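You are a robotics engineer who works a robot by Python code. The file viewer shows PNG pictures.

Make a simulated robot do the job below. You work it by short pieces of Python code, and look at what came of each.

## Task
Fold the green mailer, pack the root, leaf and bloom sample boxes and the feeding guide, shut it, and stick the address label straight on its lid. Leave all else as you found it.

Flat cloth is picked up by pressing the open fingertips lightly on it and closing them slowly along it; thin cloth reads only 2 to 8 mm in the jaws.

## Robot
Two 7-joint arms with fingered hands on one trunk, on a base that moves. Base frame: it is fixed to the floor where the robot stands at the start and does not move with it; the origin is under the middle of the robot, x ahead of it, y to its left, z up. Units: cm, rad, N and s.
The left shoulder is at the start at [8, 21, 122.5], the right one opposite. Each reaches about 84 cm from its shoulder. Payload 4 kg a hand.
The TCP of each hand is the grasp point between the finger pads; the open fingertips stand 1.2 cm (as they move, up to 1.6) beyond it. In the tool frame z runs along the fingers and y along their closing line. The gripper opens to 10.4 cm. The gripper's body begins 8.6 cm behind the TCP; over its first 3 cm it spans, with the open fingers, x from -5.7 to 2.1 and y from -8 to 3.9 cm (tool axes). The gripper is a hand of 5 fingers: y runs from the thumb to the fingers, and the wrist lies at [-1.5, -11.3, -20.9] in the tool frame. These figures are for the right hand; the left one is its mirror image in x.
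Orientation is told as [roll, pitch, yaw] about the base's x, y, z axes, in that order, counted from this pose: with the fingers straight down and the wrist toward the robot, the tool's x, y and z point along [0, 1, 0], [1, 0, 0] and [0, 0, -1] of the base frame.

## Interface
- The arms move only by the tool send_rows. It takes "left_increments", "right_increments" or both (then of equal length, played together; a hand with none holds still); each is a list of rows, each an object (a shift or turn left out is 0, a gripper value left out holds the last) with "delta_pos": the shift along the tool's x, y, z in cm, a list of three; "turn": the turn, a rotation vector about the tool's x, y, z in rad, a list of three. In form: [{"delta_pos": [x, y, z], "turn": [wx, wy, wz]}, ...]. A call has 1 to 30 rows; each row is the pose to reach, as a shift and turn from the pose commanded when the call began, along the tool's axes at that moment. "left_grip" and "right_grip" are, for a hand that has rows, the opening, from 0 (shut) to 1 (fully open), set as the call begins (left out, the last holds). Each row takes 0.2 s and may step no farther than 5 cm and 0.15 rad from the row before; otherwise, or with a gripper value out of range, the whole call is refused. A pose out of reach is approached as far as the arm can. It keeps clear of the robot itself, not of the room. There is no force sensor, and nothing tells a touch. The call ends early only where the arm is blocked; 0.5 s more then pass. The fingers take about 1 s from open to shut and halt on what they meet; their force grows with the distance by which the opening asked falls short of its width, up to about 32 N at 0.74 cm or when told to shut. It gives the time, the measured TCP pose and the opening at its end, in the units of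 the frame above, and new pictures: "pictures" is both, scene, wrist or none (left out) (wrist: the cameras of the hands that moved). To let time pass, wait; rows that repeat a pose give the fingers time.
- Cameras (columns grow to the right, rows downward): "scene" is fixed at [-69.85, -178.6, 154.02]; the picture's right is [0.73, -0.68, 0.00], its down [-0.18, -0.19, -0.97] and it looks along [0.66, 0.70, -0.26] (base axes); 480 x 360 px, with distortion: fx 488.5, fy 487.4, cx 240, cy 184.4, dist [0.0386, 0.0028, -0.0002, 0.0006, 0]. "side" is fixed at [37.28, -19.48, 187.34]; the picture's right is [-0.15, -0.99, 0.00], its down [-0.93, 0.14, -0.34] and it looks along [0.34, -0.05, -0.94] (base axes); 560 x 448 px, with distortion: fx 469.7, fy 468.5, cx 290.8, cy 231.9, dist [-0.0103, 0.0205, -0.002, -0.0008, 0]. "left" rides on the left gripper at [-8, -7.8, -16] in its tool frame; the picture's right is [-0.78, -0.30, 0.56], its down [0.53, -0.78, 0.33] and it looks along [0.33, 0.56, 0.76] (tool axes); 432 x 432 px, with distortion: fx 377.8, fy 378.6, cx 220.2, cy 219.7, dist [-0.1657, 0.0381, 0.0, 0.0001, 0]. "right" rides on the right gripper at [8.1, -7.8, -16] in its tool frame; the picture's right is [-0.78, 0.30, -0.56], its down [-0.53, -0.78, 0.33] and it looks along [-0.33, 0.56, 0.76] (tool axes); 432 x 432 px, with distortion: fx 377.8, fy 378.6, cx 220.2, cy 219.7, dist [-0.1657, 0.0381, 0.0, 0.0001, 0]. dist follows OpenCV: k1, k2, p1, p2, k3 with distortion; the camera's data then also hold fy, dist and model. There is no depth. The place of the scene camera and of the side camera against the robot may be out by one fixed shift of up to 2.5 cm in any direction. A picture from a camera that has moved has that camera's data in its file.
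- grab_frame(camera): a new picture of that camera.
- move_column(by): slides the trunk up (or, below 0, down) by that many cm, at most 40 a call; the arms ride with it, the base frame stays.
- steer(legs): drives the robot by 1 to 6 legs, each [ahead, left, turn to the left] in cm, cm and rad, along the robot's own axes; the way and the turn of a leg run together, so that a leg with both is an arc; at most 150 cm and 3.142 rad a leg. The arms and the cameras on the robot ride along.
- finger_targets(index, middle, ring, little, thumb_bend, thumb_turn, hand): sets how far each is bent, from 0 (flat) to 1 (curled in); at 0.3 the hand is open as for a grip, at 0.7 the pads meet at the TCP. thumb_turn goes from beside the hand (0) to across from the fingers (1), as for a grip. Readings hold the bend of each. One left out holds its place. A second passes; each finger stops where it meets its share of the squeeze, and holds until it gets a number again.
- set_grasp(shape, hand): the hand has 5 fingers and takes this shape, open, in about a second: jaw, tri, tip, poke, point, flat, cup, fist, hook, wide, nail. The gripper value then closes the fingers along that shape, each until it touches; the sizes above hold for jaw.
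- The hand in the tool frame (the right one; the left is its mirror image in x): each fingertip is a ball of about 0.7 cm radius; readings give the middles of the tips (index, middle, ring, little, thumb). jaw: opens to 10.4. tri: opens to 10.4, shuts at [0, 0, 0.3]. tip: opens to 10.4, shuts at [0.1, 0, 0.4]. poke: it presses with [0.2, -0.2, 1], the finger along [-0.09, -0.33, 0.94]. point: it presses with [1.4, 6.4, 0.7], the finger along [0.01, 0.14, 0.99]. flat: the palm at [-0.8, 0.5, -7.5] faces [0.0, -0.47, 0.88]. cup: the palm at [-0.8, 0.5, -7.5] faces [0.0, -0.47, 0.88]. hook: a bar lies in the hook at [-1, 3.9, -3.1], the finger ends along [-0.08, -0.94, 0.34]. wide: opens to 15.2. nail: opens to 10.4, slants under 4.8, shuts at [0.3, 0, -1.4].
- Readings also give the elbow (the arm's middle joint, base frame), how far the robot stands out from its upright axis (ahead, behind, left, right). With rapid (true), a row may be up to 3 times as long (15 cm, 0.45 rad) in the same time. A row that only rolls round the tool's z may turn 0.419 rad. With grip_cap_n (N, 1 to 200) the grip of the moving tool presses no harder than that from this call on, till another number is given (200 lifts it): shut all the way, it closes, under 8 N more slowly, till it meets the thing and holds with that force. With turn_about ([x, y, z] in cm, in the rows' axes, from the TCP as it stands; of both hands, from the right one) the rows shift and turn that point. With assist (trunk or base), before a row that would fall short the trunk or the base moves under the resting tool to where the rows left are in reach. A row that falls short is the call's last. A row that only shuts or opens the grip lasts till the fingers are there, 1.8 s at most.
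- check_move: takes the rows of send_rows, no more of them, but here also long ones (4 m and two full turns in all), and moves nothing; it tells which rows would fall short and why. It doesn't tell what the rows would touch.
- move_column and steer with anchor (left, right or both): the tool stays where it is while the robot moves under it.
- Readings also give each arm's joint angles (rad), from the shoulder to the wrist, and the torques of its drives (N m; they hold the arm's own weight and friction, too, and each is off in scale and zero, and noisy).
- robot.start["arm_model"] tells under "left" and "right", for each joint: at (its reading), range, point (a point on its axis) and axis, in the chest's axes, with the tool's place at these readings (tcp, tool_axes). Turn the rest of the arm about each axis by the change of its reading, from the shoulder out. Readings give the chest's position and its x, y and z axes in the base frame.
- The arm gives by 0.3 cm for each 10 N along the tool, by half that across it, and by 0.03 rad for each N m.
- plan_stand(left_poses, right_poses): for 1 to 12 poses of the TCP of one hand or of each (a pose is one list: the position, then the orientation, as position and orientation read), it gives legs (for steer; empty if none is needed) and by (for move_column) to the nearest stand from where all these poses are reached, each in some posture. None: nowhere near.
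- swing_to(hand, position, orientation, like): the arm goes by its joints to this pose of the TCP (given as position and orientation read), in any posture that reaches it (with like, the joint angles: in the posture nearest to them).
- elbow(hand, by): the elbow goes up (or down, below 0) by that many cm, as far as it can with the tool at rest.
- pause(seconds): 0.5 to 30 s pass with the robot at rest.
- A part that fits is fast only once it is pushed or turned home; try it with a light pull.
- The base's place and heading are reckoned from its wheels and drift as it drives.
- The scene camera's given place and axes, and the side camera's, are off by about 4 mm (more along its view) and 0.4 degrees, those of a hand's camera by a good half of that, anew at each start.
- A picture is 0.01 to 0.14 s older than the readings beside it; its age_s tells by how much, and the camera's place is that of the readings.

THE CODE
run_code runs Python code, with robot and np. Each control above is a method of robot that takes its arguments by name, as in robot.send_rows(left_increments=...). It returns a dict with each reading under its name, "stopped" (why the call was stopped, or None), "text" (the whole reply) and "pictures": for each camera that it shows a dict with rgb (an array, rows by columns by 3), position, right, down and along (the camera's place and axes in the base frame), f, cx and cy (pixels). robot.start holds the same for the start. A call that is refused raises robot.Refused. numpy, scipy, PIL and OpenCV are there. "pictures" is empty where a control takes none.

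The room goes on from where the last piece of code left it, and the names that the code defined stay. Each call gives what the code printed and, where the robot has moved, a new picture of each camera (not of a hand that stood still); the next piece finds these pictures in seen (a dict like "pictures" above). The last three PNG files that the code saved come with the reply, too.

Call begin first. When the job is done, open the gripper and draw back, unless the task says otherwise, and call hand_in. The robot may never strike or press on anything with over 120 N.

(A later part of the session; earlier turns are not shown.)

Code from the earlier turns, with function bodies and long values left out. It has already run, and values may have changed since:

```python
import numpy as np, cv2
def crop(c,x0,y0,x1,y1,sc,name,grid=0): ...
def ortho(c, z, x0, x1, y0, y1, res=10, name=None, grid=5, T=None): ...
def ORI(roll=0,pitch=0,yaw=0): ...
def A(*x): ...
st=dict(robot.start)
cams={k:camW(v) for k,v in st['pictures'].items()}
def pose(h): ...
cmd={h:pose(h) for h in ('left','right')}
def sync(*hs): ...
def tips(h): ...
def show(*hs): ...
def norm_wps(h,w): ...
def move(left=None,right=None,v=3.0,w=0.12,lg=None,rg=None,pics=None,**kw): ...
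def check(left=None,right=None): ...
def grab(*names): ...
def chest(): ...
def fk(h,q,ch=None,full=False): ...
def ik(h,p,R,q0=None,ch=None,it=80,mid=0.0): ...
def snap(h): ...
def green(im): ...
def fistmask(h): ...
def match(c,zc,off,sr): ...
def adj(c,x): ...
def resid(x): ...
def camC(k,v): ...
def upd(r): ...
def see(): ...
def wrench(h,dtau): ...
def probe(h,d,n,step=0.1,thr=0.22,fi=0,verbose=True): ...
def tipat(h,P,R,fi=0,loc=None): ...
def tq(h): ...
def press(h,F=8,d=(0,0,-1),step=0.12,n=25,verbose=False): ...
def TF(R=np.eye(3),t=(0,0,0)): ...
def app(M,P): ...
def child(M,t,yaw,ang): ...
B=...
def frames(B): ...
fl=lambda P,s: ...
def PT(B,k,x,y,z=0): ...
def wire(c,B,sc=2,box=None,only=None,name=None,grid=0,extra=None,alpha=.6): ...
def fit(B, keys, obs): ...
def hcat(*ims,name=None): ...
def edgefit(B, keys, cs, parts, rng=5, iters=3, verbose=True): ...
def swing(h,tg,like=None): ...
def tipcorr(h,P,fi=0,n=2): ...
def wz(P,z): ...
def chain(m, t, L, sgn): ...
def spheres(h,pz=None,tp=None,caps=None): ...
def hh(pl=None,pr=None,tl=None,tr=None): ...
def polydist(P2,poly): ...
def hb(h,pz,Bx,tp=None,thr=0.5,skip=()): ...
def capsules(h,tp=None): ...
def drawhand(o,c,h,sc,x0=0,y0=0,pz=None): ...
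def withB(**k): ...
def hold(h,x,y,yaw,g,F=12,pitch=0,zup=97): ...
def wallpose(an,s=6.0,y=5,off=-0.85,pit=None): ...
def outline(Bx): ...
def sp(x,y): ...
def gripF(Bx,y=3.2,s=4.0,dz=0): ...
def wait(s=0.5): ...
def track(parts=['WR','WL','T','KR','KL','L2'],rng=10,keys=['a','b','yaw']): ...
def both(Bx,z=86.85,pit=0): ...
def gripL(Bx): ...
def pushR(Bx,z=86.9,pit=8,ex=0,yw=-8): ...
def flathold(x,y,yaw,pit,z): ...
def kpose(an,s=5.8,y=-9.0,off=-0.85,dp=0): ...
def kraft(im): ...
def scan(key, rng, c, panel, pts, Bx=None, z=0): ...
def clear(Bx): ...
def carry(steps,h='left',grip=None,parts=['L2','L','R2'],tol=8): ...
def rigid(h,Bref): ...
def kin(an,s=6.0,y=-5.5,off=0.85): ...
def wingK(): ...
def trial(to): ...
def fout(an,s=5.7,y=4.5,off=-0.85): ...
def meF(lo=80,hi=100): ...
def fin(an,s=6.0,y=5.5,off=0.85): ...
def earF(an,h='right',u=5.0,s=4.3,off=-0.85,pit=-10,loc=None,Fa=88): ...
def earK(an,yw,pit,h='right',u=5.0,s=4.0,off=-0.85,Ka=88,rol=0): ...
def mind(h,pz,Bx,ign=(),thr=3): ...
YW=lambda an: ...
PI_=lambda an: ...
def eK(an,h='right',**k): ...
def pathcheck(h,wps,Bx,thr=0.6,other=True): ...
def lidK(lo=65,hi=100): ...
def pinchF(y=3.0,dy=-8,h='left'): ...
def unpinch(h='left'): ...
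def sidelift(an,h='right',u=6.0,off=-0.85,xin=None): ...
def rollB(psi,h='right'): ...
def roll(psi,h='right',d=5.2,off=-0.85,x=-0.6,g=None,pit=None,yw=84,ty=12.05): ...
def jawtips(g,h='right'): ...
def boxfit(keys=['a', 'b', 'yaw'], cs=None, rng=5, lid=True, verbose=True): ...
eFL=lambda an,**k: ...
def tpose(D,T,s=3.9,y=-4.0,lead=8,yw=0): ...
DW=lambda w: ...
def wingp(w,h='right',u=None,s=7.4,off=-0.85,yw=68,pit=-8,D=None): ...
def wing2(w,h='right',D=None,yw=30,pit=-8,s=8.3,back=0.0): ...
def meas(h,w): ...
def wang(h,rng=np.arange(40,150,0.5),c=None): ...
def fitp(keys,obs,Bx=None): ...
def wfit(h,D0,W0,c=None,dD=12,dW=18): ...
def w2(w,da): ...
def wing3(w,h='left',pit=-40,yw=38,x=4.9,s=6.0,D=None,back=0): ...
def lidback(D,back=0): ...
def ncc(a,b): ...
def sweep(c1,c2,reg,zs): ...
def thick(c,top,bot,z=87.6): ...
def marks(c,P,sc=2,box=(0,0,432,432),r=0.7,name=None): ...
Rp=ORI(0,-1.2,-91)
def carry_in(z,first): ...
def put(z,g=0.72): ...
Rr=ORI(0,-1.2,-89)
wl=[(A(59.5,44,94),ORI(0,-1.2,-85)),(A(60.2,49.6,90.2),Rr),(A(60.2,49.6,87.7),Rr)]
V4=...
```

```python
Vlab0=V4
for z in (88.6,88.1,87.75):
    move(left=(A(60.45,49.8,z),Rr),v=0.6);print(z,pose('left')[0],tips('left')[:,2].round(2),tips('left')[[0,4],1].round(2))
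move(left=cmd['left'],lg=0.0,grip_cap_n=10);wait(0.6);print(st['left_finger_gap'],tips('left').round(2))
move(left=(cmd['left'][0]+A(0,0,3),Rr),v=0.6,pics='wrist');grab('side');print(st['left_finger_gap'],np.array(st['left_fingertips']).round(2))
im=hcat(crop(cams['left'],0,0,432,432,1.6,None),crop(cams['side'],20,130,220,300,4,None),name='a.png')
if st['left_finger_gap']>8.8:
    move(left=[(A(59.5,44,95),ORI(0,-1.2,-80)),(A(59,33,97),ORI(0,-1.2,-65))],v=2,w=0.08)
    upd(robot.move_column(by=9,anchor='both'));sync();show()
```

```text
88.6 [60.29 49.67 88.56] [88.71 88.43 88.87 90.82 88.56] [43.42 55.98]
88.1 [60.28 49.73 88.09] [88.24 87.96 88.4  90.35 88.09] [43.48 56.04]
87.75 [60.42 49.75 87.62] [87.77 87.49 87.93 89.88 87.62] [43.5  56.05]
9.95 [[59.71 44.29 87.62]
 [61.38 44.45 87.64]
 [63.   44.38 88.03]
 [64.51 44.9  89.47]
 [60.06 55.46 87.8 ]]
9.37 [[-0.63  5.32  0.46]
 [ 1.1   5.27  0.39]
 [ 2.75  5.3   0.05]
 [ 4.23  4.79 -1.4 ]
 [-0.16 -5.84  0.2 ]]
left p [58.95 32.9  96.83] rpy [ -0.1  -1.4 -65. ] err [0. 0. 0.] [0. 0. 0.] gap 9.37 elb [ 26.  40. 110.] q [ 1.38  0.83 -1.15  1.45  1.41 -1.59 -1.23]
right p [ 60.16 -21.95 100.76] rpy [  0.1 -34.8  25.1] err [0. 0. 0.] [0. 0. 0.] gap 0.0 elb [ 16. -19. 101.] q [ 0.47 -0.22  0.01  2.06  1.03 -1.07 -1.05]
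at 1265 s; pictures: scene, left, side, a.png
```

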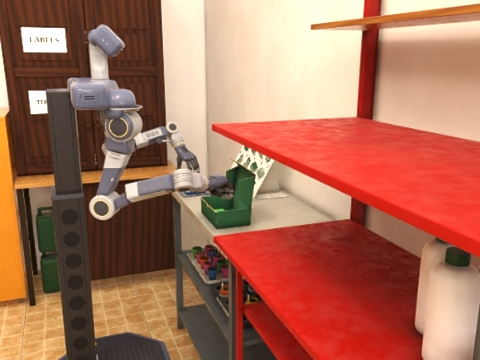

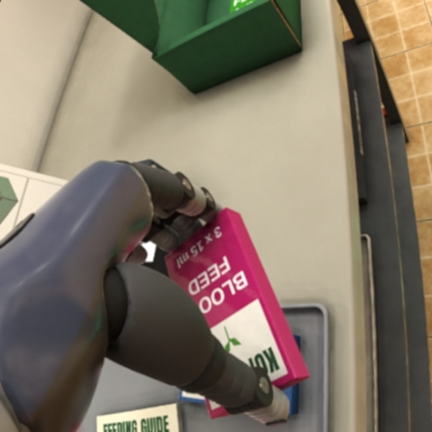

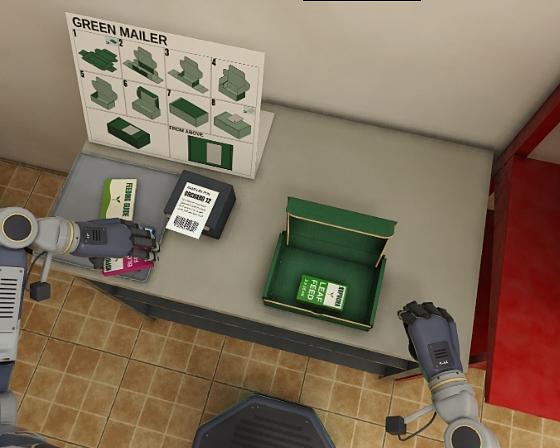

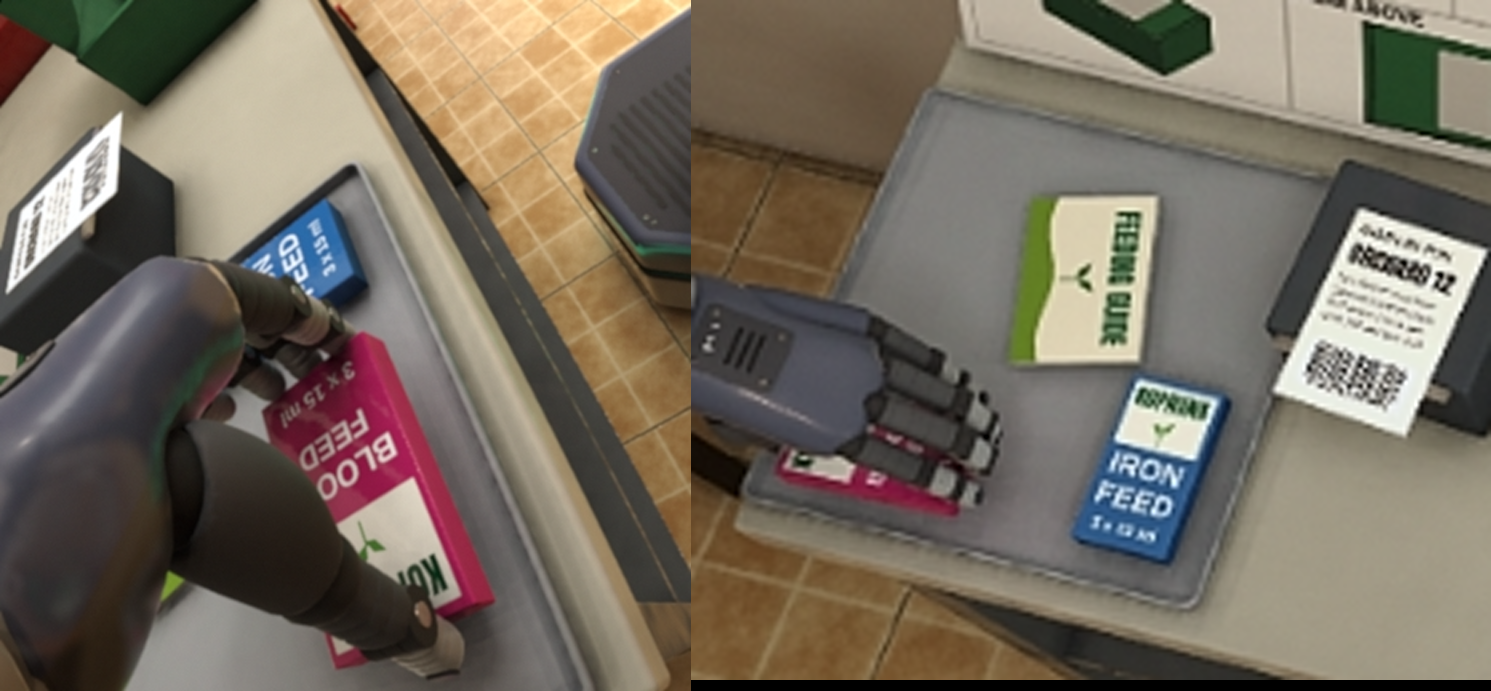

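```python
wl=[(A(59.5,22,99),ORI(0,-1.2,-65)),(A(60.5,8,99),ORI(0,-1.2,-70)),(A(62.3,-6.5,97.5),Rp)]
if pathcheck('left',wl,B,thr=1):
    move(left=wl,v=2.5,w=0.09,pics='wrist');show('left')
    if st['left_finger_gap']>8.8:
        im=crop(cams['left'],0,0,432,432,1.3,None)
        put(90.35)
        hcat(im,wire(cams['left'],B,1.3),wire(cams['side'],B,3,(230,170,450,340)),name='a.png');
```

```text
left hits {} hands (6.5, 'f10', 'f01')
every row is in reach
left p [62.48 -6.36 97.41] rpy [  0.2  -1.  -90.7] err [ 0.18  0.14 -0.09] [ 0.2 -0.2  0.3] gap 9.52 elb [ 46.  28. 112.] q [ 0.34  0.92 -1.19  1.37  1.3  -1.25 -0.77]
90.94999999999999 [62.7  -6.51 90.96] [90.59 90.66 91.1  92.45 90.61]
90.6 [62.7  -6.43 90.61] [90.22 90.29 90.7  92.07 90.28]
90.35 [62.72 -6.56 90.52] [90.13 90.2  90.48 91.98 90.19]
10.63
at 1278 s; pictures: scene, left, side, a.png
```

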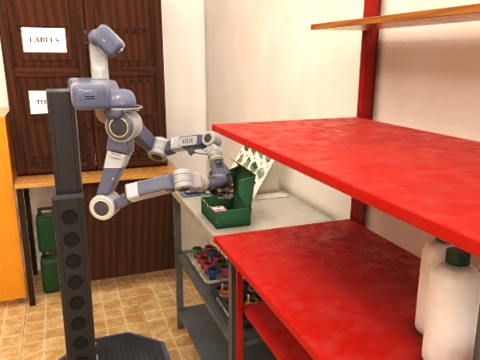

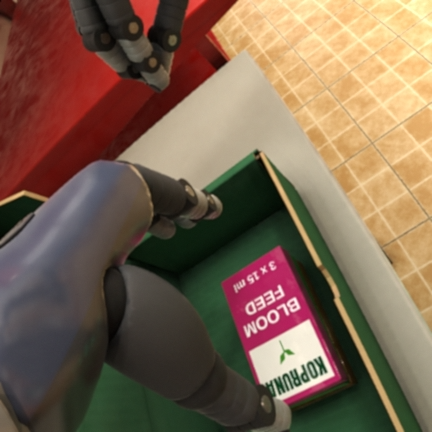

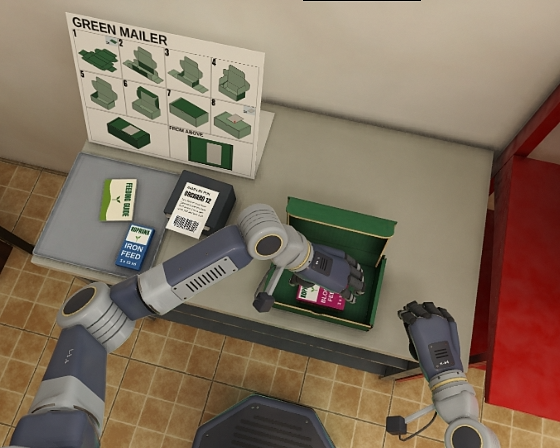

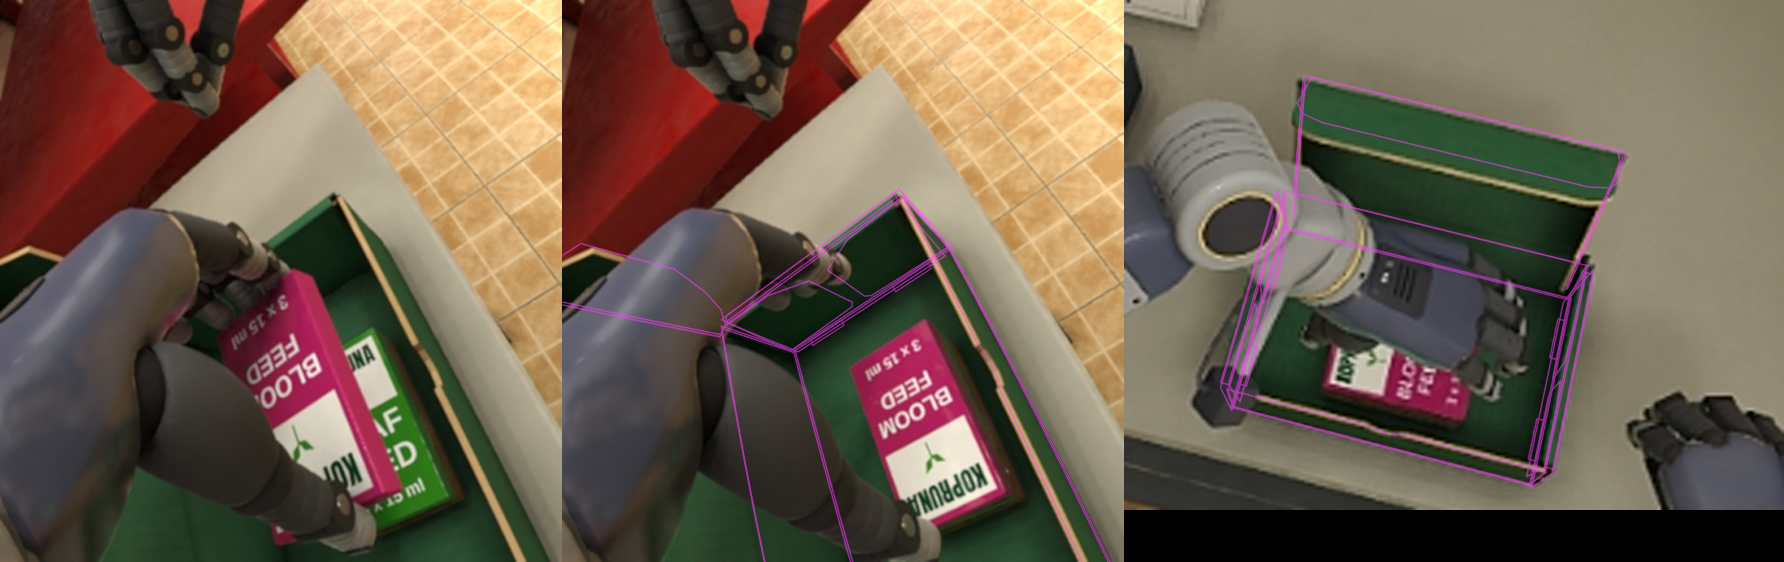

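```python
wl=[(A(60.5,8,99),ORI(0,-1.2,-65)),(A(62,30,99.5),ORI(0,-10,-15)),(A(68,52,93),ORI(0,-40,10))]
if pathcheck('left',wl,B,thr=1):
    move(left=wl,v=3.5,lg=0.8);wait(0.5);grab('left');V5=cams['left'];show('left');print(V5['position'],tips('left').round(1))
    move(left=[(A(72,48,95),ORI(0,-10,14.5)),(A(74.5,45,92),ORI(0,-1.2,14.5))],v=2.5);wait(0.5);grab('left','side');V6=cams['left']
    hcat(crop(V5,0,0,432,432,2,None,20),crop(V6,0,0,432,432,2,None,20),name='a.png')
    hcat(ortho(V5,87.0,64,86,35,54,36,None,1),ortho(V6,87.0,64,86,35,54,36,None,1),name='b.png')
```

```text
left hits {} hands (7.7, 'f11', 'f01')
every row is in reach
left p [67.86 51.97 93.07] rpy [  0.4 -40.1  10.1] err [-0.14 -0.03  0.07] [ 0.3 -0.1  0.4] gap 12.27 elb [ 24.  29. 102.] q [ 1.46  0.39 -0.74  1.21  1.53 -0.6  -1.36]
[ 53.12  40.85 100.66] [[72.9 52.3 97.5]
 [72.7 54.  97.6]
 [72.3 55.5 97.9]
 [70.4 56.9 99.2]
 [62.4 51.  89. ]]
at 1286 s; pictures: scene, left, side, a.png, b.png
```

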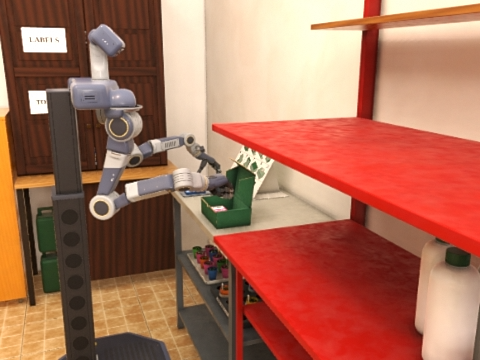

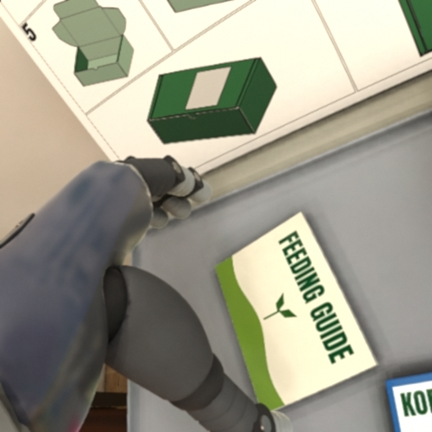

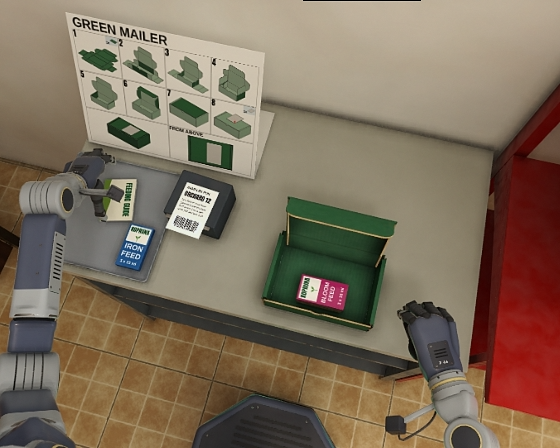

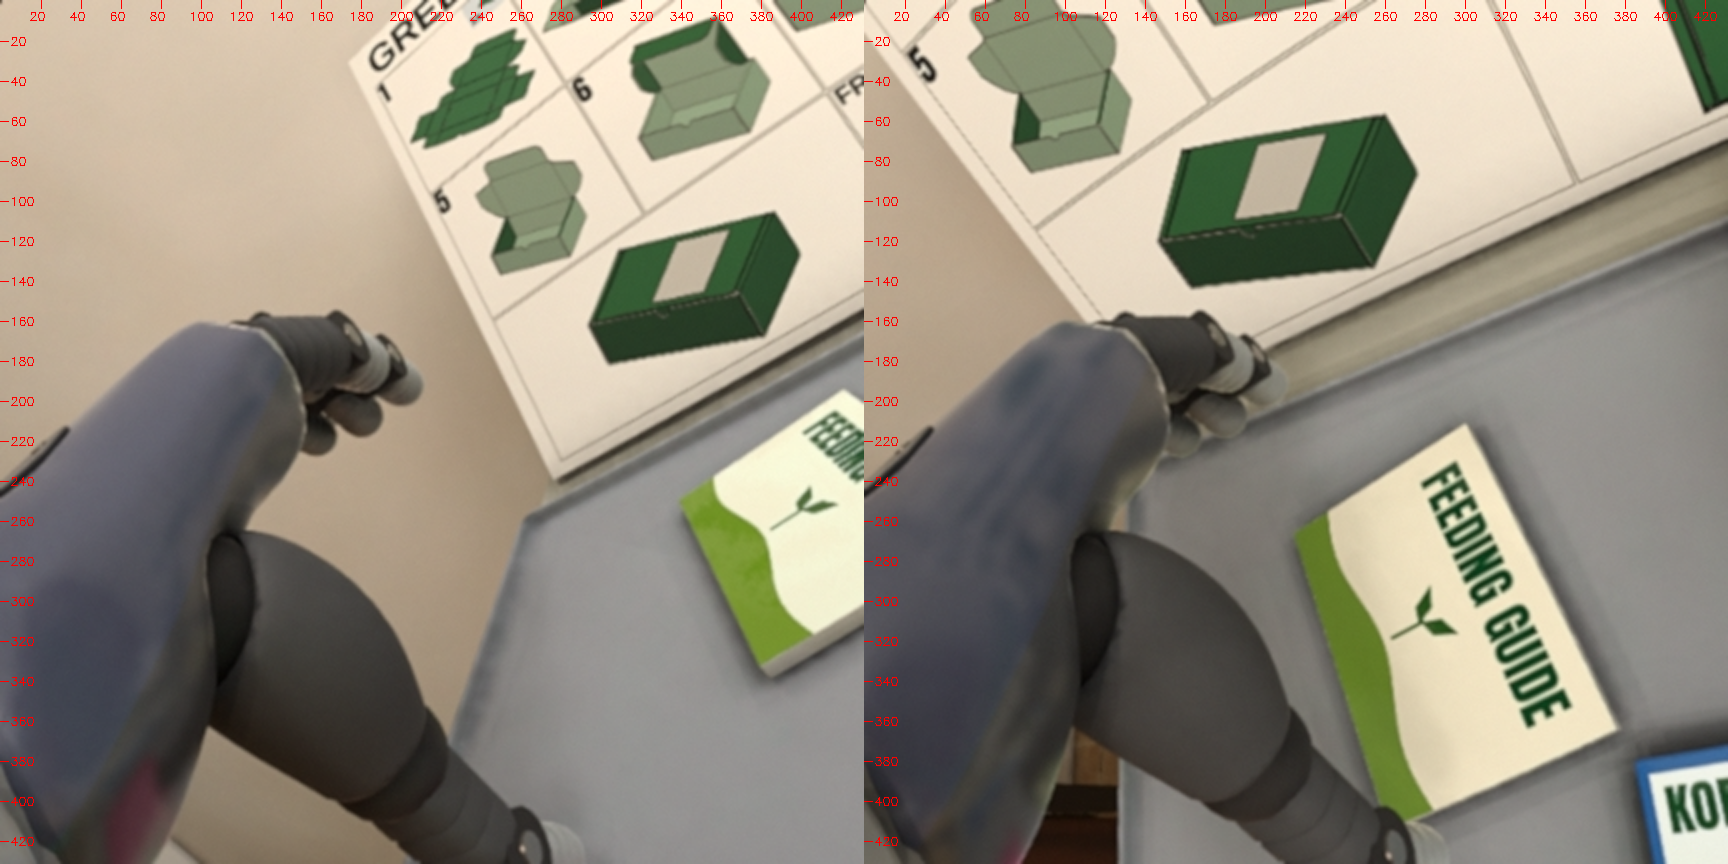

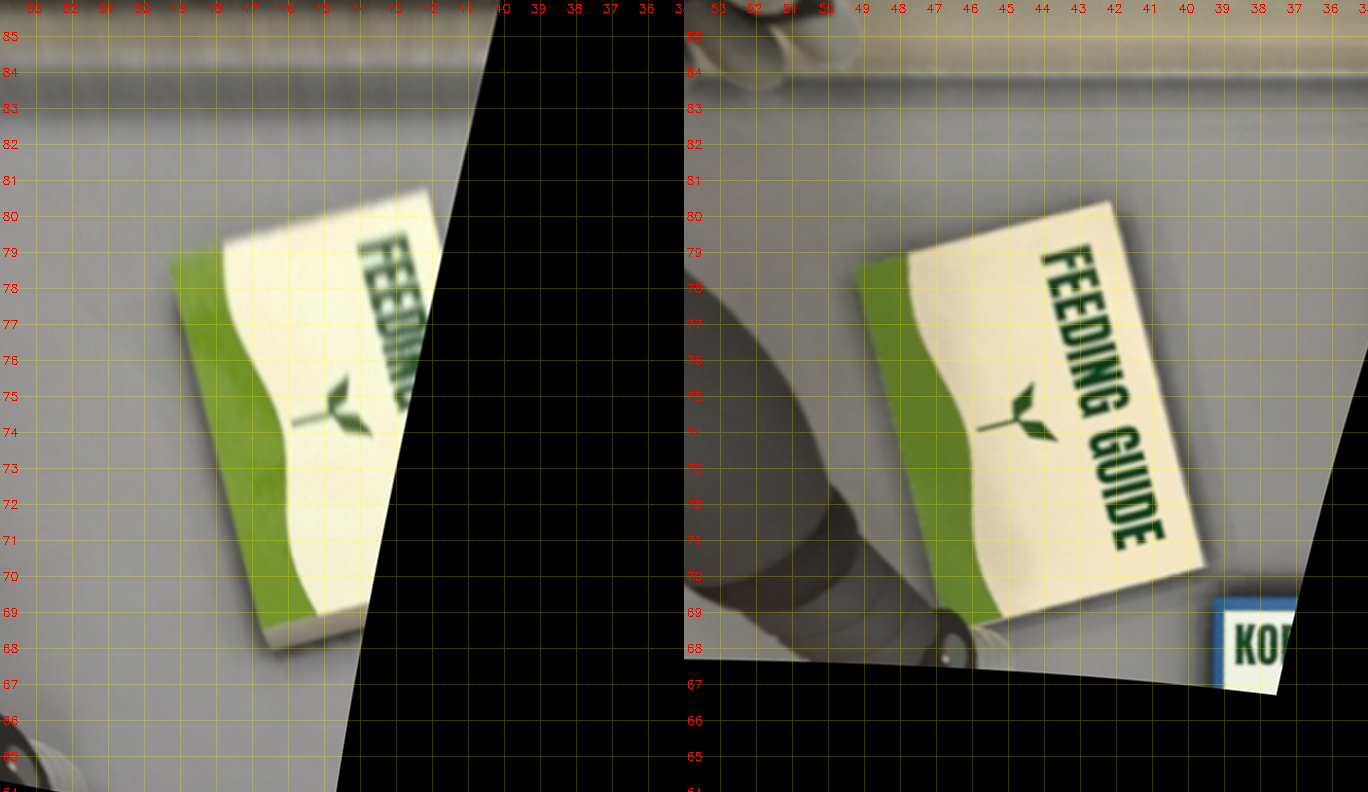

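```python
Rg=ORI(-4,-1.2,14.3);Pg=A(74.55,43.87,0)
move(left=(wz(Pg,89.5),Rg),v=1.2,lg=0.77);wait(0.5);print(st['left_finger_gap'],tips('left').round(2))
for z in (88.2,87.7,87.4,87.2,87.05):
    move(left=(wz(Pg,z),Rg),v=0.5);print(z,pose('left')[0],tips('left')[:,2].round(2))
grab('left');im=marks(cams['left'],tips('left'),1.6)
hcat(im,ortho(cams['left'],87.0,64,86,35,54,30,None,1),name='a.png');
```

```text
12.07 [[80.93 45.03 89.97]
 [80.56 46.76 89.72]
 [80.21 48.25 89.94]
 [79.4  49.91 91.97]
 [68.07 42.4  89.74]]
88.2 [74.45 44.07 88.36] [88.66 88.41 88.63 90.66 88.43]
87.7 [74.49 43.96 87.88] [88.18 87.93 88.15 90.18 87.95]
87.4 [74.52 44.03 87.7 ] [88.   87.75 87.97 90.   87.77]
87.2 [74.48 43.88 87.33] [87.63 87.38 87.6  89.63 87.4 ]
87.05 [74.46 44.   87.27] [87.57 87.32 87.54 89.57 87.34]
at 1290 s; pictures: scene, left, side, a.png
```

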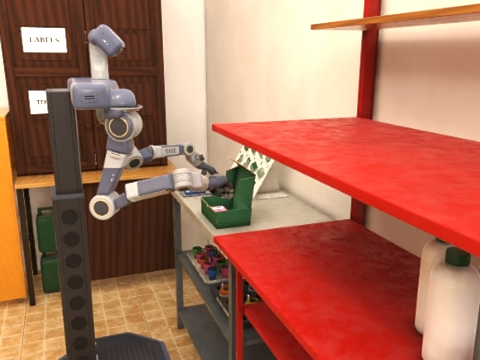

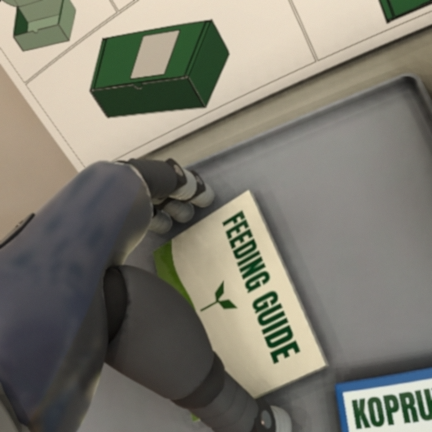

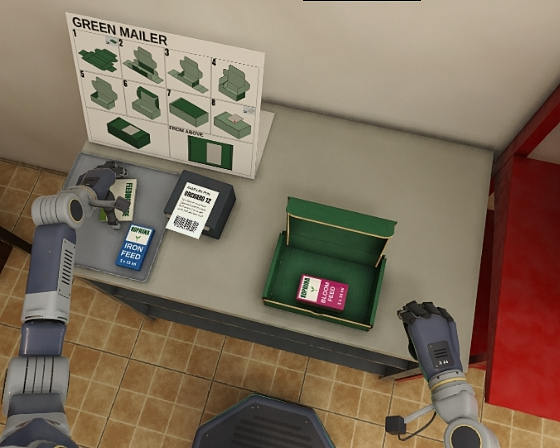

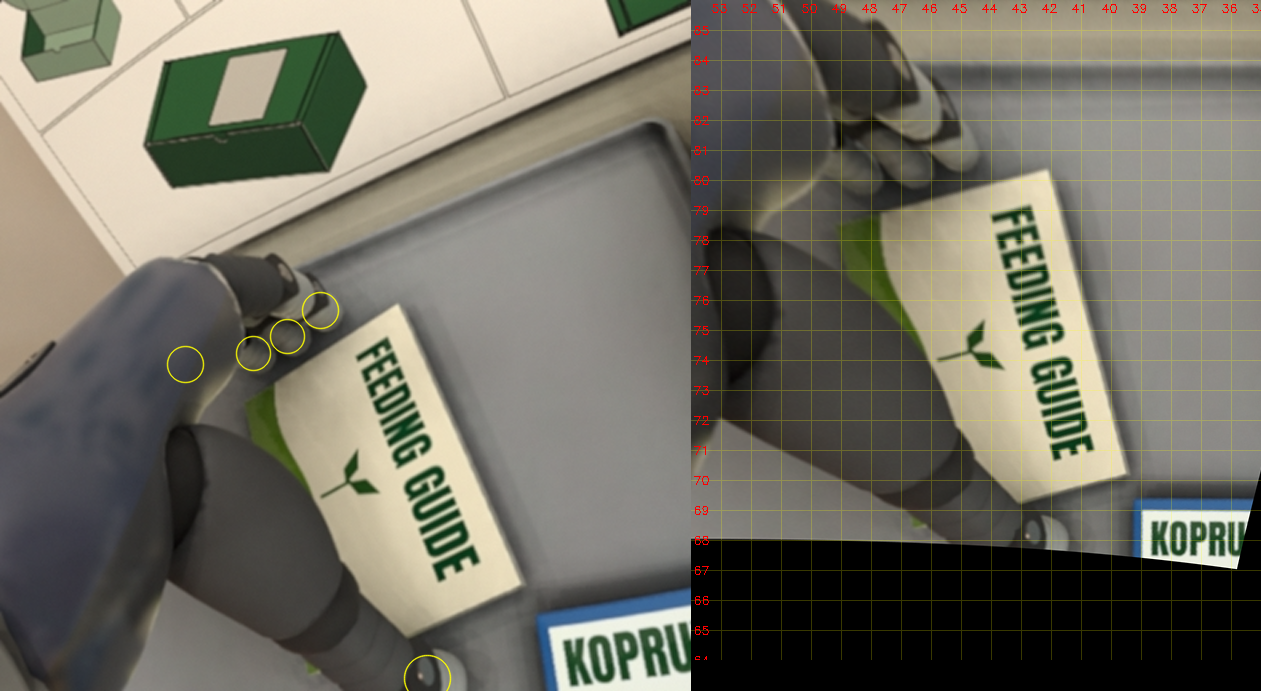

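```python
move(left=cmd['left'],lg=0.0,grip_cap_n=8);wait(1.0);print(st['left_finger_gap'],pose('left')[0],tips('left').round(2))
move(left=(cmd['left'][0]+A(0,0,1.0),Rg),v=0.2);move(left=(cmd['left'][0]+A(0,0,1.8),Rg),v=0.4,pics='wrist');grab('side');print(st['left_finger_gap'],np.array(st['left_fingertips']).round(2))
hcat(crop(cams['left'],0,0,432,432,1.6,None),crop(cams['side'],20,130,220,300,4,None),name='a.png');
```

```text
9.88 [74.57 44.03 87.45] [[79.98 44.73 87.24]
 [79.63 46.46 87.1 ]
 [79.23 48.01 87.32]
 [78.34 49.57 88.72]
 [68.83 42.48 87.14]]
6.66 [[-0.55  3.8   0.39]
 [ 1.05  3.28  0.37]
 [ 2.82  4.54 -0.01]
 [ 4.21  3.73 -1.14]
 [-0.02 -4.5   0.28]]
at 1297 s; pictures: scene, left, side, a.png
```

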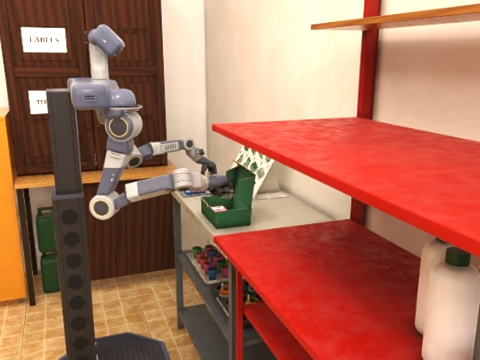

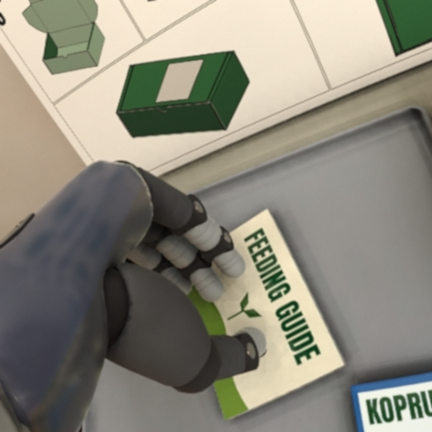

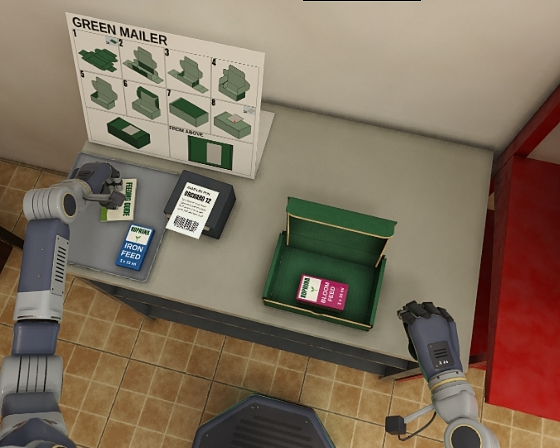

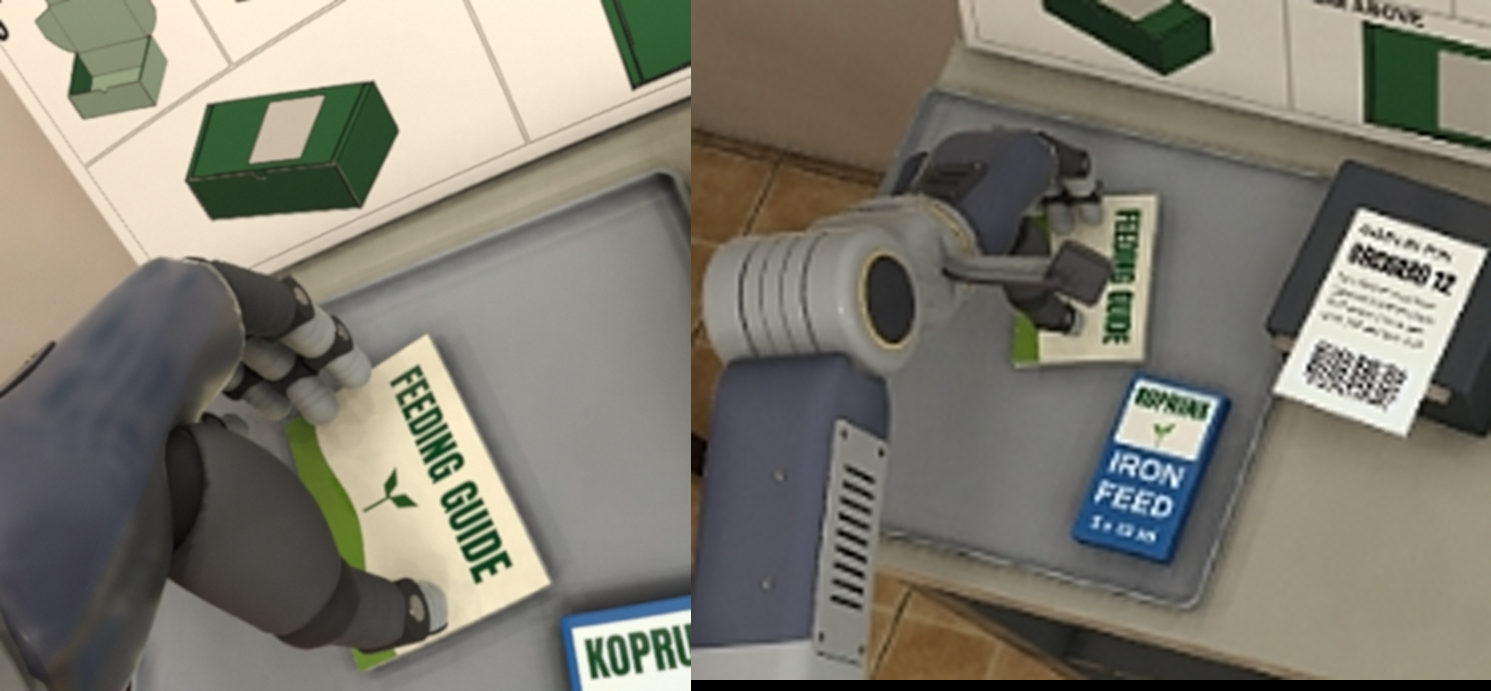

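```python
print(thick(V5,(378.5,331),(384.5,338.5),87.0),thick(V5,(405,316),(410,323),87.0))
move(left=(wz(Pg,92),ORI(0,-1.2,14.3)),v=1.0)
upd(robot.set_grasp(shape='jaw',hand='left'))
for bd in (0.24,0.28,0.32,0.36):
    upd(robot.finger_targets(index=bd,middle=bd,ring=0.15,little=0.15,thumb_bend=bd,hand='left'));wait(0.5)
    print(bd,st['left_bend'],np.array(st['left_fingertips']).round(2).tolist())
upd(robot.finger_targets(index=.24,middle=.24,thumb_bend=.24,hand='left'));wait(0.5);grab('left')
hcat(marks(cams['left'],tips('left'),1.6),ortho(cams['left'],87.0,64,86,35,54,30,None,1),crop(V5,350,280,432,360,8,None,10),name='a.png');print(st["left joints allow a turn about the tool's z of"])
```

```text
(array([68.65, 46.78, 87.  ]), array([0.64]), array([-0.4,  0.3])) (array([69.  , 45.25, 87.  ]), array([0.56]), array([-0.3,  0.2]))
0.24 [0.33, 0.24, 0.18, 0.27, 0.37, 0.97] [[-0.56, 5.43, 0.37], [1.16, 6.92, 0.23], [3.0, 7.69, -0.83], [4.46, 5.96, -2.06], [-0.06, -6.16, 0.11]]
0.28 [0.32, 0.28, 0.15, 0.17, 0.25, 0.97] [[-0.63, 5.58, 0.43], [1.12, 6.31, 0.46], [3.0, 8.01, -0.84], [4.66, 6.69, -2.65], [0.02, -6.06, 0.17]]
0.32 [0.33, 0.32, 0.15, 0.15, 0.33, 0.97] [[-0.57, 5.3, 0.39], [1.11, 5.61, 0.32], [3.0, 8.01, -0.84], [4.75, 6.77, -2.71], [-0.03, -5.89, 0.25]]
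0.36 [0.34, 0.36, 0.15, 0.15, 0.37, 0.97] [[-0.66, 5.16, 0.6], [1.12, 5.19, 0.35], [3.0, 8.01, -0.84], [4.75, 6.77, -2.71], [-0.08, -5.31, 0.22]]
[1.222, -1.92]
at 1309 s; pictures: scene, left, side, a.png
```

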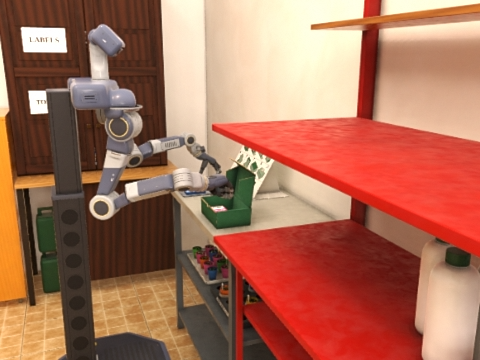

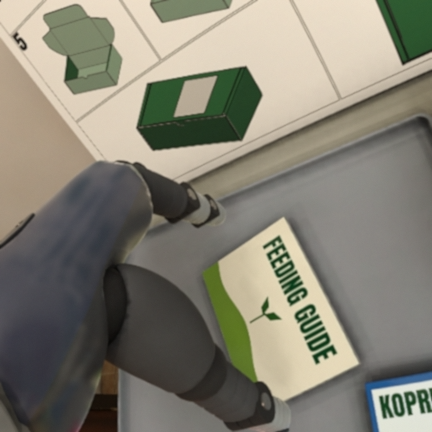

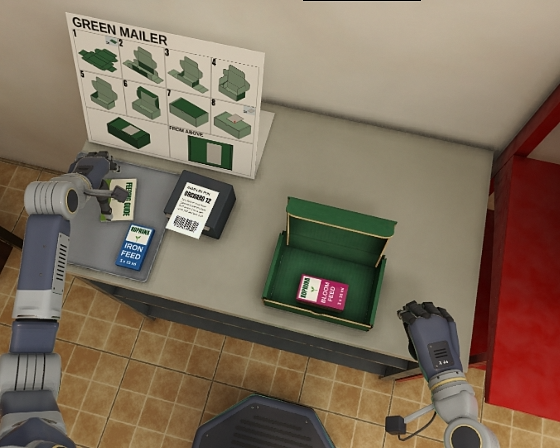

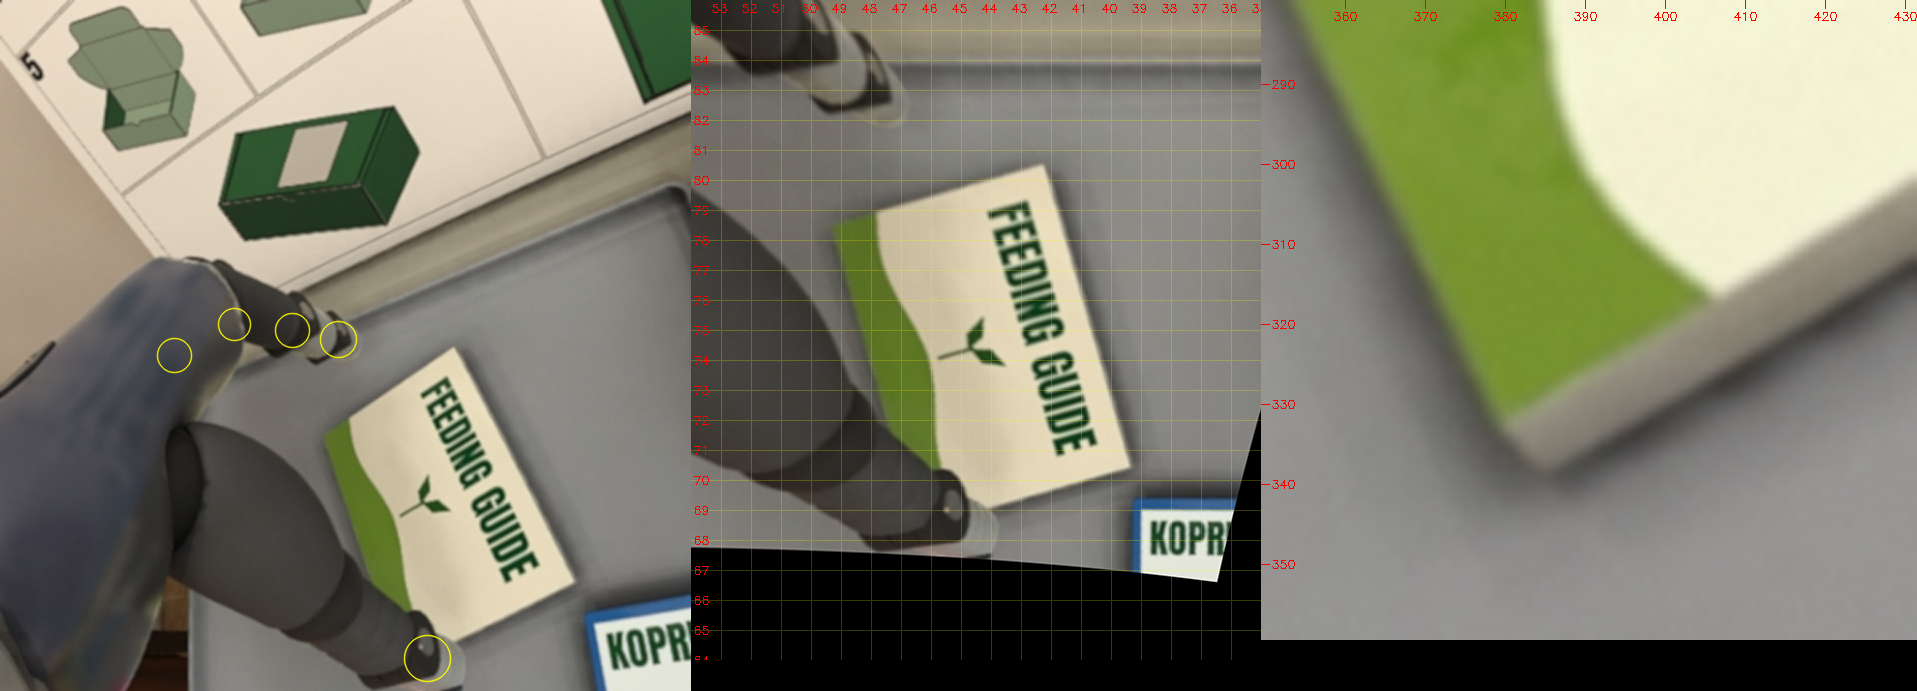

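```python
move(left=cmd['left'],lg=1.0,grip_cap_n=200)
upd(robot.set_grasp(shape='wide',hand='left'))
Rg=ORI(0,-1.2,14.3);Pg=A(74.5,44.3,0)-0.3*A(-.247,.969,0)
move(left=(wz(Pg,89.5),Rg),v=1.2,lg=0.75);wait(0.8);print(st['left_finger_gap'],tips('left').round(2))
for z in (88.0,87.4,87.1,86.8,86.6):
    move(left=(wz(Pg,z),Rg),v=0.5);print(z,pose('left')[0],tips('left')[:,2].round(2))
move(left=cmd['left'],lg=0.0,grip_cap_n=20);wait(0.8);print(st['left_finger_gap'],pose('left')[0],tips('left').round(2),np.array(st['left_fingertips']).round(2))
upd(robot.finger_targets(ring=0.15,little=0.15,hand='left'));print(st['left_finger_gap'],tips('left').round(2),st['left_bend'])
grab('left');marks(cams['left'],tips('left'),2,name='a.png');
```

```text
11.47 [[80.7  45.09 89.81]
 [80.33 46.78 89.71]
 [79.95 48.33 90.01]
 [79.06 49.73 91.92]
 [68.24 42.48 89.73]]
88.0 [74.7  44.07 88.29] [88.36 88.26 88.56 90.49 88.28]
87.4 [74.51 44.21 87.69] [87.75 87.65 87.95 89.88 87.69]
87.1 [74.47 44.19 87.39] [87.46 87.36 87.66 89.59 87.38]
86.8 [74.45 44.18 87.13] [87.22 87.12 87.43 89.35 87.02]
86.6 [74.45 44.19 87.13] [87.26 87.17 87.48 89.41 86.97]
10.31 [74.56 44.12 87.23] [[80.   45.   87.1 ]
 [80.21 46.61 87.21]
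 [79.15 48.07 87.34]
 [78.52 49.55 88.96]
 [68.56 42.56 86.98]] [[-0.51  5.48  0.26]
 [ 0.99  6.09  0.18]
 [ 2.67  5.43  0.04]
 [ 4.27  5.24 -1.57]
 [-0.01 -6.2   0.09]]
10.14 [[80.09 44.94 86.93]
 [80.16 46.73 87.12]
 [81.21 48.86 88.28]
 [79.25 50.05 89.68]
 [68.68 42.56 86.97]] [0.33, 0.29, 0.18, 0.24, 0.24, 0.97]
at 1318 s; pictures: scene, left, side, a.png
```

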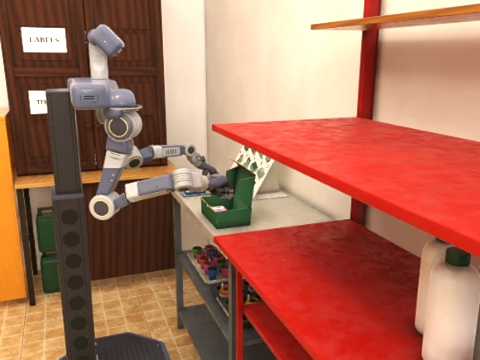

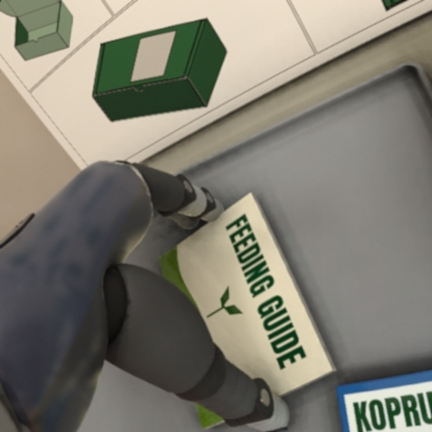

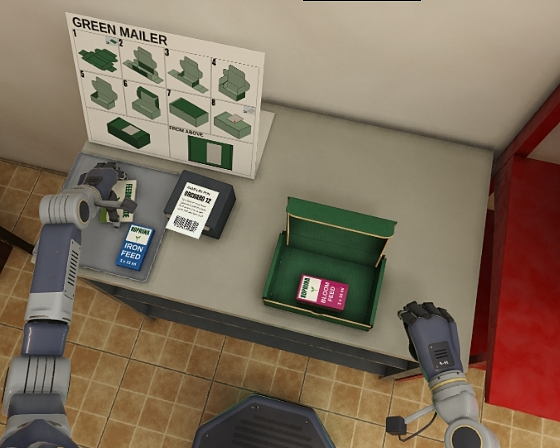

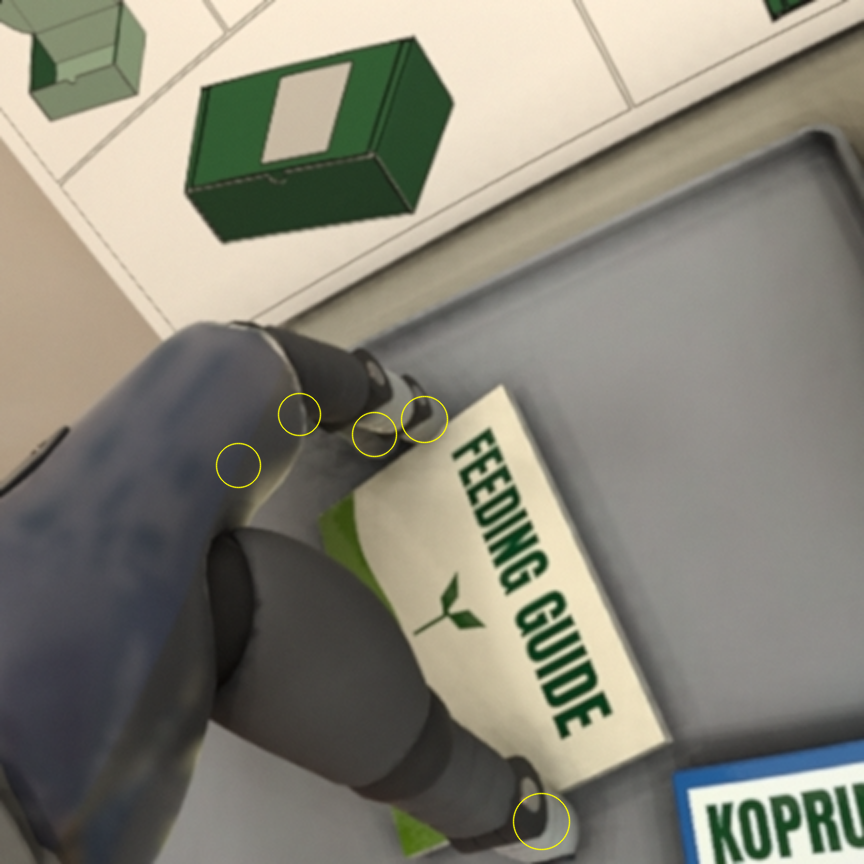

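```python
for z in (86.8,87.0,87.2,87.4,87.7,88.2):
    move(left=(wz(Pg,z),Rg));T_=np.array(st['left_fingertips']);print(z,pose('left')[0],tips('left')[[0,1,4],2].round(2),T_[[0,1,4],1].round(2),st['left_finger_gap'])
grab('left');marks(cams['left'],tips('left'),2,name='a.png');
```

```text
86.8 [74.57 44.12 87.27] [86.94 87.13 86.99] [ 5.54  6.06 -6.2 ] 10.13
87.0 [74.53 44.15 87.41] [87.17 87.32 87.24] [ 5.69  6.02 -5.97] 10.08
87.2 [74.48 44.15 87.45] [87.25 87.35 87.18] [ 5.58  6.02 -5.83] 10.07
87.4 [74.49 44.23 87.51] [87.28 87.2  87.25] [ 5.58  5.83 -5.9 ] 10.07
87.7 [74.49 44.13 87.89] [87.67 87.59 87.62] [ 5.58  5.83 -5.9 ] 10.07
88.2 [74.45 44.09 88.39] [88.16 88.08 88.13] [ 5.58  5.83 -5.9 ] 10.07
at 1321 s; pictures: scene, left, side, a.png
```

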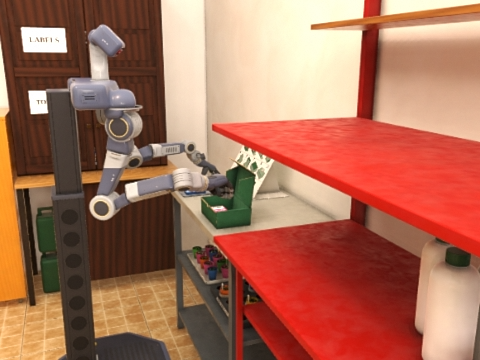

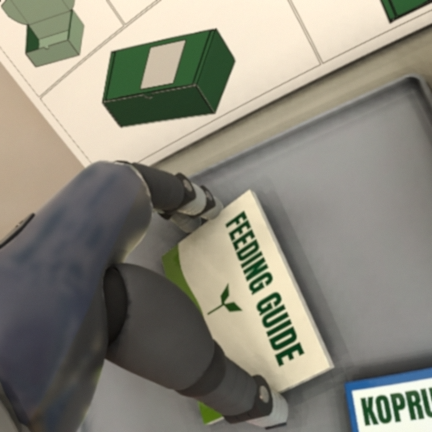

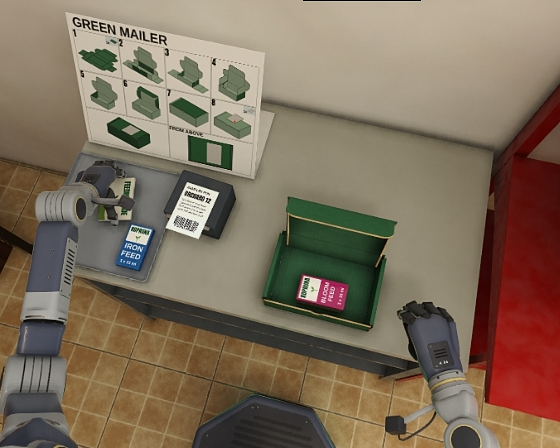

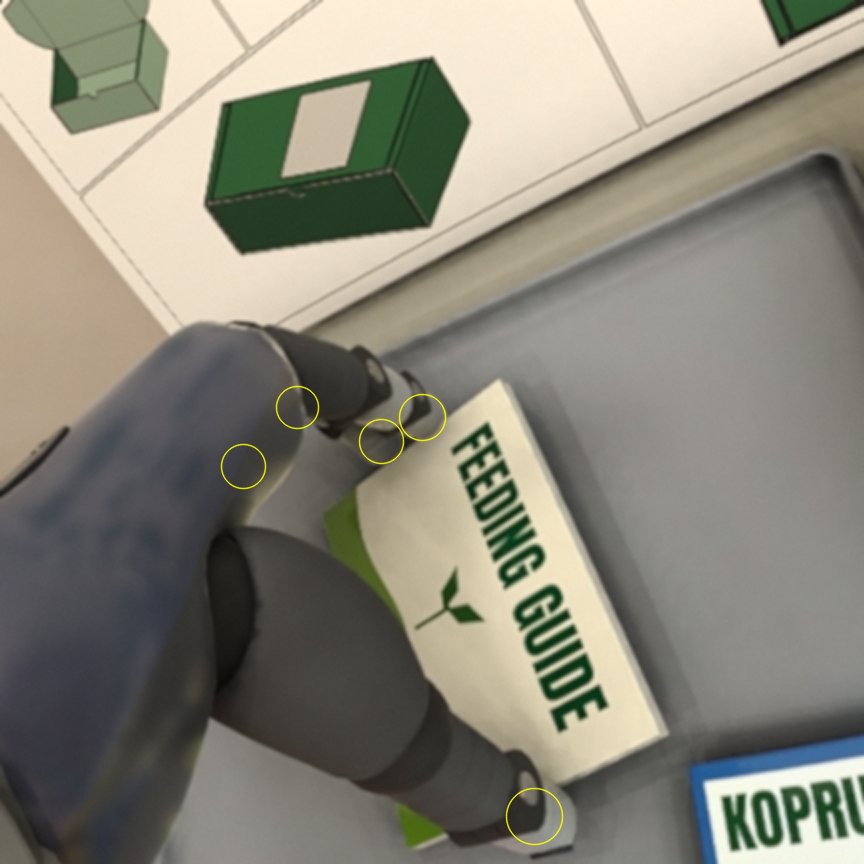

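```python
Va=cams['left']
move(left=(wz(Pg,90),Rg),v=0.4);wait(4);grab('left');Vb=cams['left'];print(st['left_finger_gap'],np.array(st['left_fingertips']).round(2)[[0,1,4]])
hcat(crop(Va,140,160,380,432,3,None,20),crop(Vb,140,160,380,432,3,None,20),name='a.png');
```

```text
10.07 [[-0.57  5.58  0.31]
 [ 1.07  5.83  0.4 ]
 [ 0.17 -5.9   0.17]]
at 1326 s; pictures: scene, left, side, a.png
```

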